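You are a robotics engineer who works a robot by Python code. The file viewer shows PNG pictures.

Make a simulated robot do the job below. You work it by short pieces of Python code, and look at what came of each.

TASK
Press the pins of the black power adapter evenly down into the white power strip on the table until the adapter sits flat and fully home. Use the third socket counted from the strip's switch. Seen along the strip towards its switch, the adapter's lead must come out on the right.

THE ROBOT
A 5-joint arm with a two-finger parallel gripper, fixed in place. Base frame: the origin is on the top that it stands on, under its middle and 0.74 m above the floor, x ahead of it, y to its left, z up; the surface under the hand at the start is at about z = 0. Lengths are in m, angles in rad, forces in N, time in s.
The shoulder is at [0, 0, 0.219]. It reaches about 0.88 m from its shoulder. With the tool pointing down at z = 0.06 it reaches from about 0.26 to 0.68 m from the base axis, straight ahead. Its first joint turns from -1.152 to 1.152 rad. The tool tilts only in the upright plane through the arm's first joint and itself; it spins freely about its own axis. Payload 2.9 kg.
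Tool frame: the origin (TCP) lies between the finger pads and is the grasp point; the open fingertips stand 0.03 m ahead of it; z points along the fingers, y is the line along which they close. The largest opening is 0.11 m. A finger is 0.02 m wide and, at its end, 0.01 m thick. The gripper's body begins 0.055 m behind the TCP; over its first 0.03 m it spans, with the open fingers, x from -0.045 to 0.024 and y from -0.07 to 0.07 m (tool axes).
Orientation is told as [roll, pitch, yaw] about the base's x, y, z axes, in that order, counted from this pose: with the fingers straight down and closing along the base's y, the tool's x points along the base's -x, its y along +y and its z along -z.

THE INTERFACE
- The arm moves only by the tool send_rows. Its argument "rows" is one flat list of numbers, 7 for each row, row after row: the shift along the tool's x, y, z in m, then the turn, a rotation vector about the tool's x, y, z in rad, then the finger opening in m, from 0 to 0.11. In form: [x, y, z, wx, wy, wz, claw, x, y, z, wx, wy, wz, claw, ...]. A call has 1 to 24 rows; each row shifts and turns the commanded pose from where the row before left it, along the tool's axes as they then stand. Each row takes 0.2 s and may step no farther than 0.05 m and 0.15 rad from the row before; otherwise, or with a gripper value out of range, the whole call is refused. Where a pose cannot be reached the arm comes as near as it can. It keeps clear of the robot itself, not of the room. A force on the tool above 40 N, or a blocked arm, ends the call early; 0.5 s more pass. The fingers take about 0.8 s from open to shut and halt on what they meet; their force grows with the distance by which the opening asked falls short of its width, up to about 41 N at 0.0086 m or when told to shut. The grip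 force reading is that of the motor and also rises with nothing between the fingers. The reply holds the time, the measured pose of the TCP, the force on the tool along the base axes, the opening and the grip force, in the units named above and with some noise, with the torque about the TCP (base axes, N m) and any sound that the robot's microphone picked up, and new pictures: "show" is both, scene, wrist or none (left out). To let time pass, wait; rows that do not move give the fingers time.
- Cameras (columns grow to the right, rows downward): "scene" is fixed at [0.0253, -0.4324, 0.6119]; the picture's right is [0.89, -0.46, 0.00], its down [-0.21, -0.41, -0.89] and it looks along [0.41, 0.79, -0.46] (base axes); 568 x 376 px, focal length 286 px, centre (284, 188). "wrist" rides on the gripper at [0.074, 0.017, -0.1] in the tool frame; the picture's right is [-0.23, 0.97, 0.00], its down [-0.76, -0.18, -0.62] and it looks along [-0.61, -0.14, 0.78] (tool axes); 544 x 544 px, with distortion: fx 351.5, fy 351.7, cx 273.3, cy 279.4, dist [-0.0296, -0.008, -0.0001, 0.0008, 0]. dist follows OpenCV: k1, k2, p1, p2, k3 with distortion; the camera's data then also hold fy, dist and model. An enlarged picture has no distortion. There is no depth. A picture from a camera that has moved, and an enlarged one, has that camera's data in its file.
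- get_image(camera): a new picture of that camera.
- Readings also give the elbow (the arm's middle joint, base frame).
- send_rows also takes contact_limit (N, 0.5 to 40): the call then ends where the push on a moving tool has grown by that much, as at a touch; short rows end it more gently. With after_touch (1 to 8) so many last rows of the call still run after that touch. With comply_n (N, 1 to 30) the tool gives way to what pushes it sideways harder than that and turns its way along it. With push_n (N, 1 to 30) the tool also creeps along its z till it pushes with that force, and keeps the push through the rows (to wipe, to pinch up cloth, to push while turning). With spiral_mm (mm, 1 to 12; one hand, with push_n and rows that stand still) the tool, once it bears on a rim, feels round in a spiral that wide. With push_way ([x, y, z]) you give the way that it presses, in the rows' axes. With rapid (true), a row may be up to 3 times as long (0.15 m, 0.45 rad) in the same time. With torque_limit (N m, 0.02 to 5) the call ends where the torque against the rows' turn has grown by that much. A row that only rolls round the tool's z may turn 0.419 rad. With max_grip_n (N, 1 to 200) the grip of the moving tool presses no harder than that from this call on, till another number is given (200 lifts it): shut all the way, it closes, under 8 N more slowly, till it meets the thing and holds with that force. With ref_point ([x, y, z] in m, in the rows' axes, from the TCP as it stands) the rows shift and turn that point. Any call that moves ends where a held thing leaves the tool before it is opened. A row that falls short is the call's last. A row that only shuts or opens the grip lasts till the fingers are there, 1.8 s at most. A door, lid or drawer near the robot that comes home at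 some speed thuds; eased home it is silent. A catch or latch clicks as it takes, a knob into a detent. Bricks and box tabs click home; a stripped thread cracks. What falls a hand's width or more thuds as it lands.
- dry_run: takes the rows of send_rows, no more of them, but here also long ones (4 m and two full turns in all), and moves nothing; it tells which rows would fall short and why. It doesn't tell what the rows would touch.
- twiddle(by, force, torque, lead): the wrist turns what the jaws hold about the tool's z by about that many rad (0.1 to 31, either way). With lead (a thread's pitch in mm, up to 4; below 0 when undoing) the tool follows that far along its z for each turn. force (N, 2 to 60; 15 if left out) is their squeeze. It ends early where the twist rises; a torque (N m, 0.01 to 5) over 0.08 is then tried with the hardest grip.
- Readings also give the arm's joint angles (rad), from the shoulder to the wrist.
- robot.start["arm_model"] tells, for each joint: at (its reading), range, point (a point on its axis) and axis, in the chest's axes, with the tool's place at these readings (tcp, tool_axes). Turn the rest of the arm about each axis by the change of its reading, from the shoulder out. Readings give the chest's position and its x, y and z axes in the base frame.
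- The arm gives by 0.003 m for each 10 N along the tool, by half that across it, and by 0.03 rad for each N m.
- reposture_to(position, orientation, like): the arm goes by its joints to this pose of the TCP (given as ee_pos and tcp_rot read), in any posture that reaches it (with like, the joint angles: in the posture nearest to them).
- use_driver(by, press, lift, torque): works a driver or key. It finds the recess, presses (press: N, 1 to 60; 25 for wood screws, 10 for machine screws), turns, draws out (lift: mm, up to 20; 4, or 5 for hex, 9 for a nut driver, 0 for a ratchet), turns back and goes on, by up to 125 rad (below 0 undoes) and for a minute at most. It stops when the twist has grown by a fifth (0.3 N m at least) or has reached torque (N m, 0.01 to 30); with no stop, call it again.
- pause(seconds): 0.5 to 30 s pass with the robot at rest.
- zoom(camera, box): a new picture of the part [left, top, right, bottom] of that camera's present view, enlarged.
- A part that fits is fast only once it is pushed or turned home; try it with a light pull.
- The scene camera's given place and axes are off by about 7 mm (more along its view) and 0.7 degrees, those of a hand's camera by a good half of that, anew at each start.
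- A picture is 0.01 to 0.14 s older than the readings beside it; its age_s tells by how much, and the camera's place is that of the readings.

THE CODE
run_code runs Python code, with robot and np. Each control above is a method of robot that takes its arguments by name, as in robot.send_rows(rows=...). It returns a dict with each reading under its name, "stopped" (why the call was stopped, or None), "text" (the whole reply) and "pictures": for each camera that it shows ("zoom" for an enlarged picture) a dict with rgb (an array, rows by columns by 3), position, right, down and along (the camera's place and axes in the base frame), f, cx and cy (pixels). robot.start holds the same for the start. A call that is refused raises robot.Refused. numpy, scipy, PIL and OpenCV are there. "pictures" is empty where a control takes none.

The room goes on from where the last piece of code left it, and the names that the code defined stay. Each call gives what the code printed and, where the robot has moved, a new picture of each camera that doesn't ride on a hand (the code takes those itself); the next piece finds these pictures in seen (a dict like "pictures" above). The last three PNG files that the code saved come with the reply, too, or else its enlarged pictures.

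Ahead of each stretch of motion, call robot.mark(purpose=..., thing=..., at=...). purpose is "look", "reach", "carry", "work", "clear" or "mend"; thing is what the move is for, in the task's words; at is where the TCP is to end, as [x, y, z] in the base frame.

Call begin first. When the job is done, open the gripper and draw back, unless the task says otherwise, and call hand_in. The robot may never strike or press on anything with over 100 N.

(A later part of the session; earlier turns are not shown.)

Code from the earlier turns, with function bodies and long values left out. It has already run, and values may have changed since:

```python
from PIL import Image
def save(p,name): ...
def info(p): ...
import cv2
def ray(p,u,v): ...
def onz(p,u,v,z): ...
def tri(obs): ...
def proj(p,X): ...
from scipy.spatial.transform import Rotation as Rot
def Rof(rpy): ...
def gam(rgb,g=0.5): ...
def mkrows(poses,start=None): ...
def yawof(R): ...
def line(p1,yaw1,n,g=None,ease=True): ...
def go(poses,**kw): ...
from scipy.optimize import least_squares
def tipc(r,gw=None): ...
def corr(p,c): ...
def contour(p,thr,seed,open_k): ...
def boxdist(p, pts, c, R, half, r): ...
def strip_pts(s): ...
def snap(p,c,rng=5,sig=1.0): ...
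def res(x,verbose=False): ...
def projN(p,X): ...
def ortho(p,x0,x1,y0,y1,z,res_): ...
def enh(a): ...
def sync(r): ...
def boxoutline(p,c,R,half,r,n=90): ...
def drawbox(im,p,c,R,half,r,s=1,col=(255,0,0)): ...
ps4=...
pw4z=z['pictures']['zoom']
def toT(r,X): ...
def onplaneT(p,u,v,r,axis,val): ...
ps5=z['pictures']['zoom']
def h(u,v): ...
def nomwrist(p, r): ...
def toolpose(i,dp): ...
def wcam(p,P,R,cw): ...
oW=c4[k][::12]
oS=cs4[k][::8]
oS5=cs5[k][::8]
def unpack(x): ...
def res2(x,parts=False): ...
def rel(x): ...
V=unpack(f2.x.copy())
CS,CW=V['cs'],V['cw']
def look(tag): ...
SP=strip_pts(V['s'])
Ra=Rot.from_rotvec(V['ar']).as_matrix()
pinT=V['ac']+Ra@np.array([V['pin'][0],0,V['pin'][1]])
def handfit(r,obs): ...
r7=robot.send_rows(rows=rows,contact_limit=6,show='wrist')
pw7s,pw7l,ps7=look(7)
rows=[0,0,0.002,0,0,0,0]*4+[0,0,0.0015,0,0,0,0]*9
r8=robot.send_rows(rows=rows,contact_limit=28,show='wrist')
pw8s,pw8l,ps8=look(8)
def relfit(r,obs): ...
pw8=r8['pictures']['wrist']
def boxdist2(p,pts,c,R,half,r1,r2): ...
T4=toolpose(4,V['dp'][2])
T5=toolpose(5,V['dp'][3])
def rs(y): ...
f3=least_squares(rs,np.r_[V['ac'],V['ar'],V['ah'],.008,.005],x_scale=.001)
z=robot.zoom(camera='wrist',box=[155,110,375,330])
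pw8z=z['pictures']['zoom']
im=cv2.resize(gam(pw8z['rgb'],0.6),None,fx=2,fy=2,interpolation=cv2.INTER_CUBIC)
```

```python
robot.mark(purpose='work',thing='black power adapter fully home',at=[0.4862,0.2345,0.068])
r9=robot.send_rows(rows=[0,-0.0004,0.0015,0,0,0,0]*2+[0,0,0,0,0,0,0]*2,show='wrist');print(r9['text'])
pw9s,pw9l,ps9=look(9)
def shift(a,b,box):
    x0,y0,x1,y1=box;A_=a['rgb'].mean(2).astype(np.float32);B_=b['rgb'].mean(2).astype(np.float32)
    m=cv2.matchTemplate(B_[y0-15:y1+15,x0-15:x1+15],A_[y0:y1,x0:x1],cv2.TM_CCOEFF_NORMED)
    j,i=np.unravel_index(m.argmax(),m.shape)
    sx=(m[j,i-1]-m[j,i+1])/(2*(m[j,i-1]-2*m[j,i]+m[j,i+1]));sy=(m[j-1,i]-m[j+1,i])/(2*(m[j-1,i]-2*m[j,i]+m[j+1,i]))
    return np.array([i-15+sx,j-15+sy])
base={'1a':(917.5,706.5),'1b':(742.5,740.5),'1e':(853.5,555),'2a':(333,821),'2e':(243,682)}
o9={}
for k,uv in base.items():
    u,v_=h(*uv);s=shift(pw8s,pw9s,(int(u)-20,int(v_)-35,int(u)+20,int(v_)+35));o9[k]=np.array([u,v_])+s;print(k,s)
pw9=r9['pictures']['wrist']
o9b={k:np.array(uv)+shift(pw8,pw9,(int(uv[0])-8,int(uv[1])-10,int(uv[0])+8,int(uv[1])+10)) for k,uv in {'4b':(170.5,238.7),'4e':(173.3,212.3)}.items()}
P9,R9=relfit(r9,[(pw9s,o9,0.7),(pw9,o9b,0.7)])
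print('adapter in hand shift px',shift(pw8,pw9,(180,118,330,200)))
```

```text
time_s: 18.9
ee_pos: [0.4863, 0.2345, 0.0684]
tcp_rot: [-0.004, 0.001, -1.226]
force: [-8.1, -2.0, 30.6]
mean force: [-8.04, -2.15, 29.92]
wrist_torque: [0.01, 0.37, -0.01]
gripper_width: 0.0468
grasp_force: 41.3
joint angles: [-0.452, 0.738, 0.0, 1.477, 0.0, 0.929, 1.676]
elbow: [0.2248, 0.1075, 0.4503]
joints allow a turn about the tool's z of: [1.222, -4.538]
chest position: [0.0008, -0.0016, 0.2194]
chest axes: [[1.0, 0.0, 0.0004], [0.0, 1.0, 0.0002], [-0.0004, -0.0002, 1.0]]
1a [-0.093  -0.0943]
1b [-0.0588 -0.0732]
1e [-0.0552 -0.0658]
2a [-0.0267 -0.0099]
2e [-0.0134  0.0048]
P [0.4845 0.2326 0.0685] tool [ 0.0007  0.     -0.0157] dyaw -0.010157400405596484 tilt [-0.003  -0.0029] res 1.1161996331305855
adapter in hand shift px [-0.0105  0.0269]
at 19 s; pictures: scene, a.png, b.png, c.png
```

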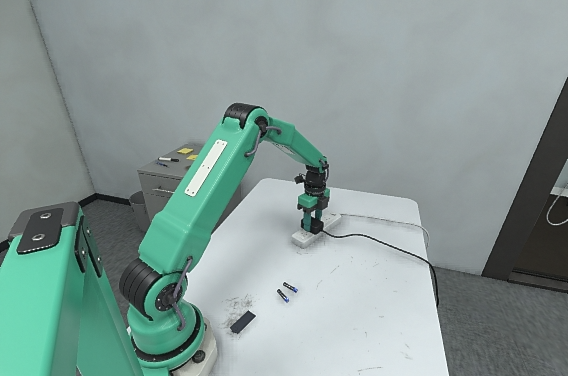

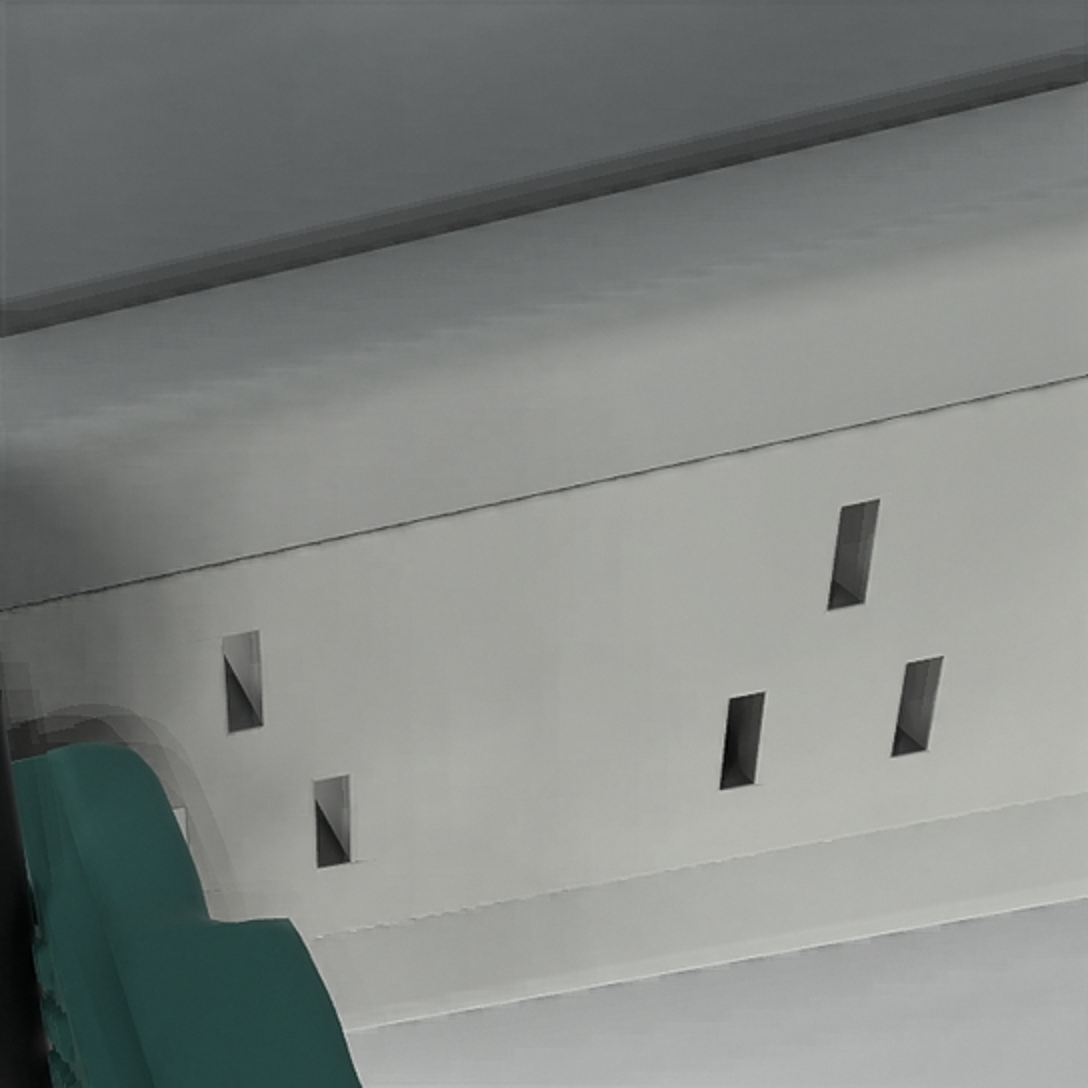

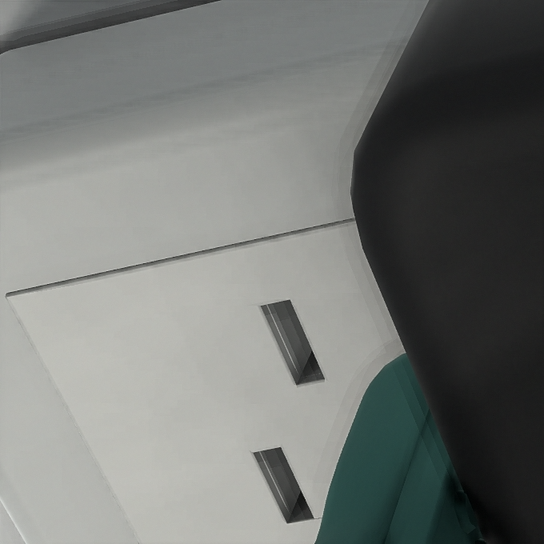

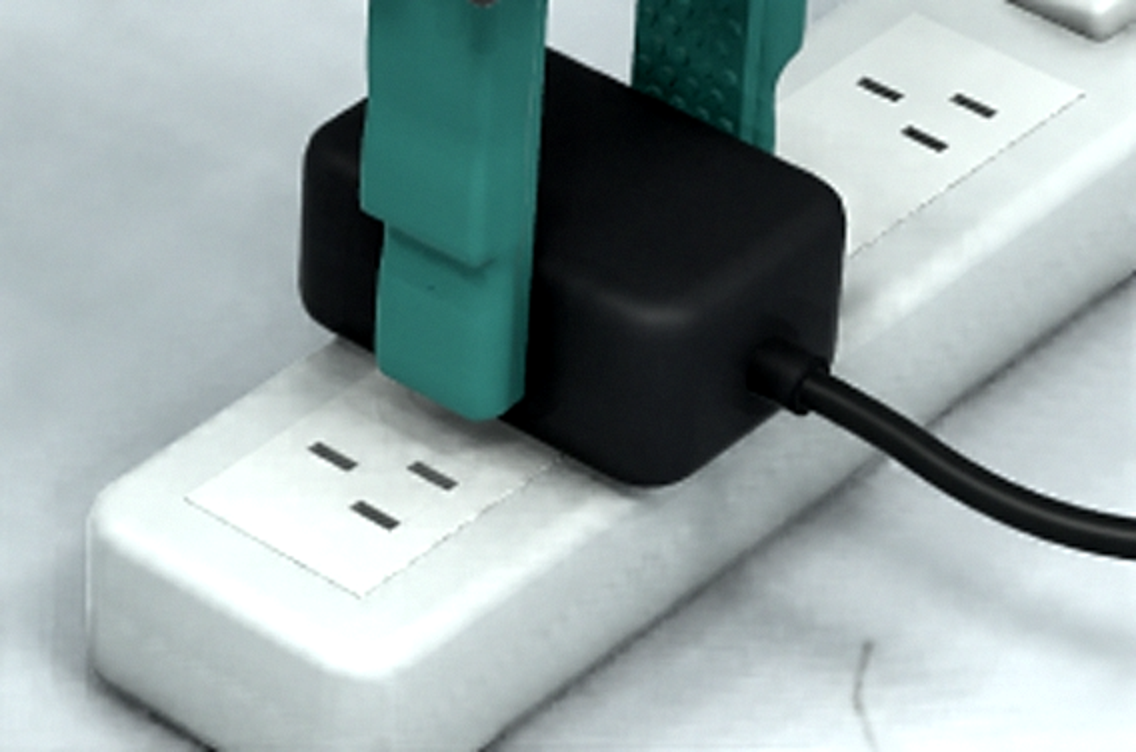

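```python
robot.mark(purpose='clear',thing='black power adapter',at=[0.485,0.234,0.19])
rows=[0,0,-0.007,0,0,0,0, 0,0,-0.006,0,0,0,0, 0,0,0,0,0,0,0.08, 0,0,-0.003,0,0,0,0.08]
for dz in (0.012,0.025,0.035,0.03,0.018): rows+=[0,0,-dz,0,0,0,0.08]
r10=robot.send_rows(rows=rows,show='wrist');print(r10['text'])
pw10=r10['pictures']['wrist'];save(pw10,'a.png')
ps10=robot.zoom(camera='scene',box=[286,208,346,248])['pictures']['zoom']
im=cv2.resize(gam(ps10['rgb'],0.8),None,fx=2,fy=2,interpolation=cv2.INTER_CUBIC);Image.fromarray(im).save('b.png')
# has the adapter stayed where it was pressed?
ps10b=robot.zoom(camera='scene',box=[288,214,336,246])['pictures']['zoom']
print('adapter shift px',shift(ps9,ps10b,(285,190,400,255)),'strip shift px',shift(ps9,ps10b,(140,210,240,275)),'mm/px',1000/ps10b['f'])
save(robot.zoom(camera='scene',box=[220,160,460,340])['pictures']['zoom'],'c.png')
```

```text
time_s: 21.4
ee_pos: [0.4826, 0.2346, 0.1898]
tcp_rot: [-0.003, 0.001, -1.226]
force: [0.1, 0.0, 0.1]
wrist_torque: [-0.02, 0.02, -0.02]
gripper_width: 0.0795
grasp_force: 0.1
joint angles: [-0.452, 0.578, 0.0, 1.365, 0.0, 1.201, 1.676]
elbow: [0.1888, 0.0919, 0.4869]
joints allow a turn about the tool's z of: [1.222, -4.538]
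chest position: [0.0009, -0.0016, 0.2194]
chest axes: [[1.0, 0.0, 0.0], [0.0, 1.0, 0.0], [0.0, 0.0, 1.0]]
adapter shift px [ 0.2442 -0.9174] strip shift px [ 0.0083 -0.8735] mm/px 0.2978672703443346
at 21 s; pictures: scene, a.png, b.png, c.png
```

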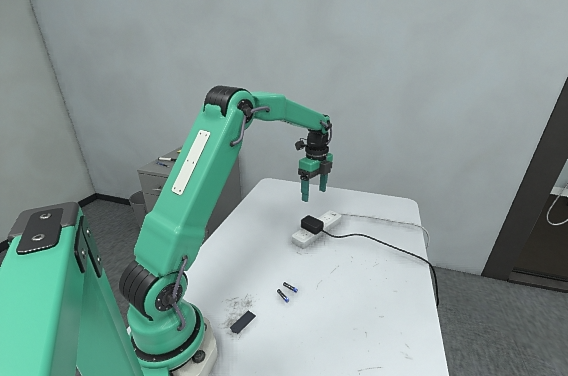

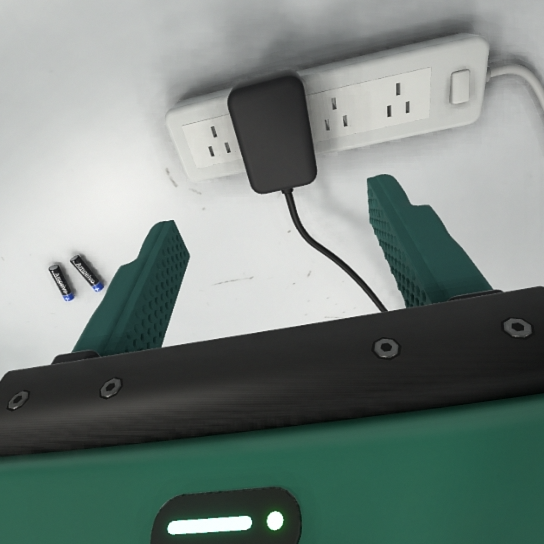

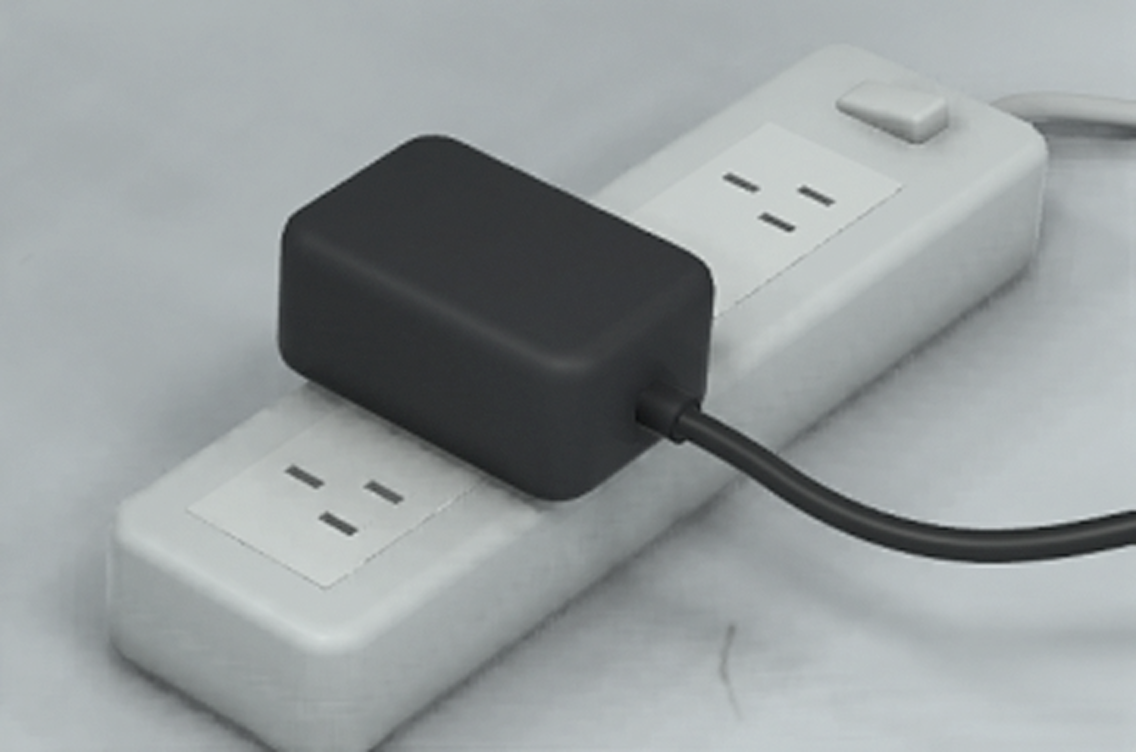

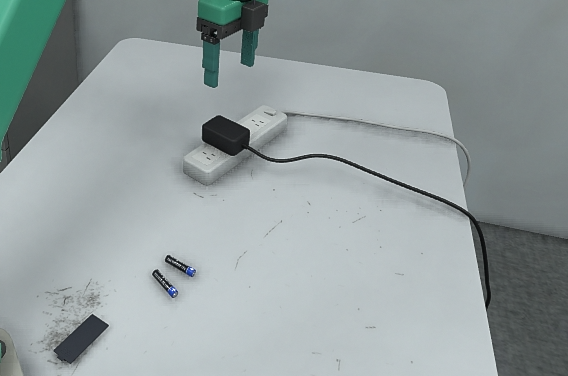

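Request:
hand_in()

```text
Handed in.
```

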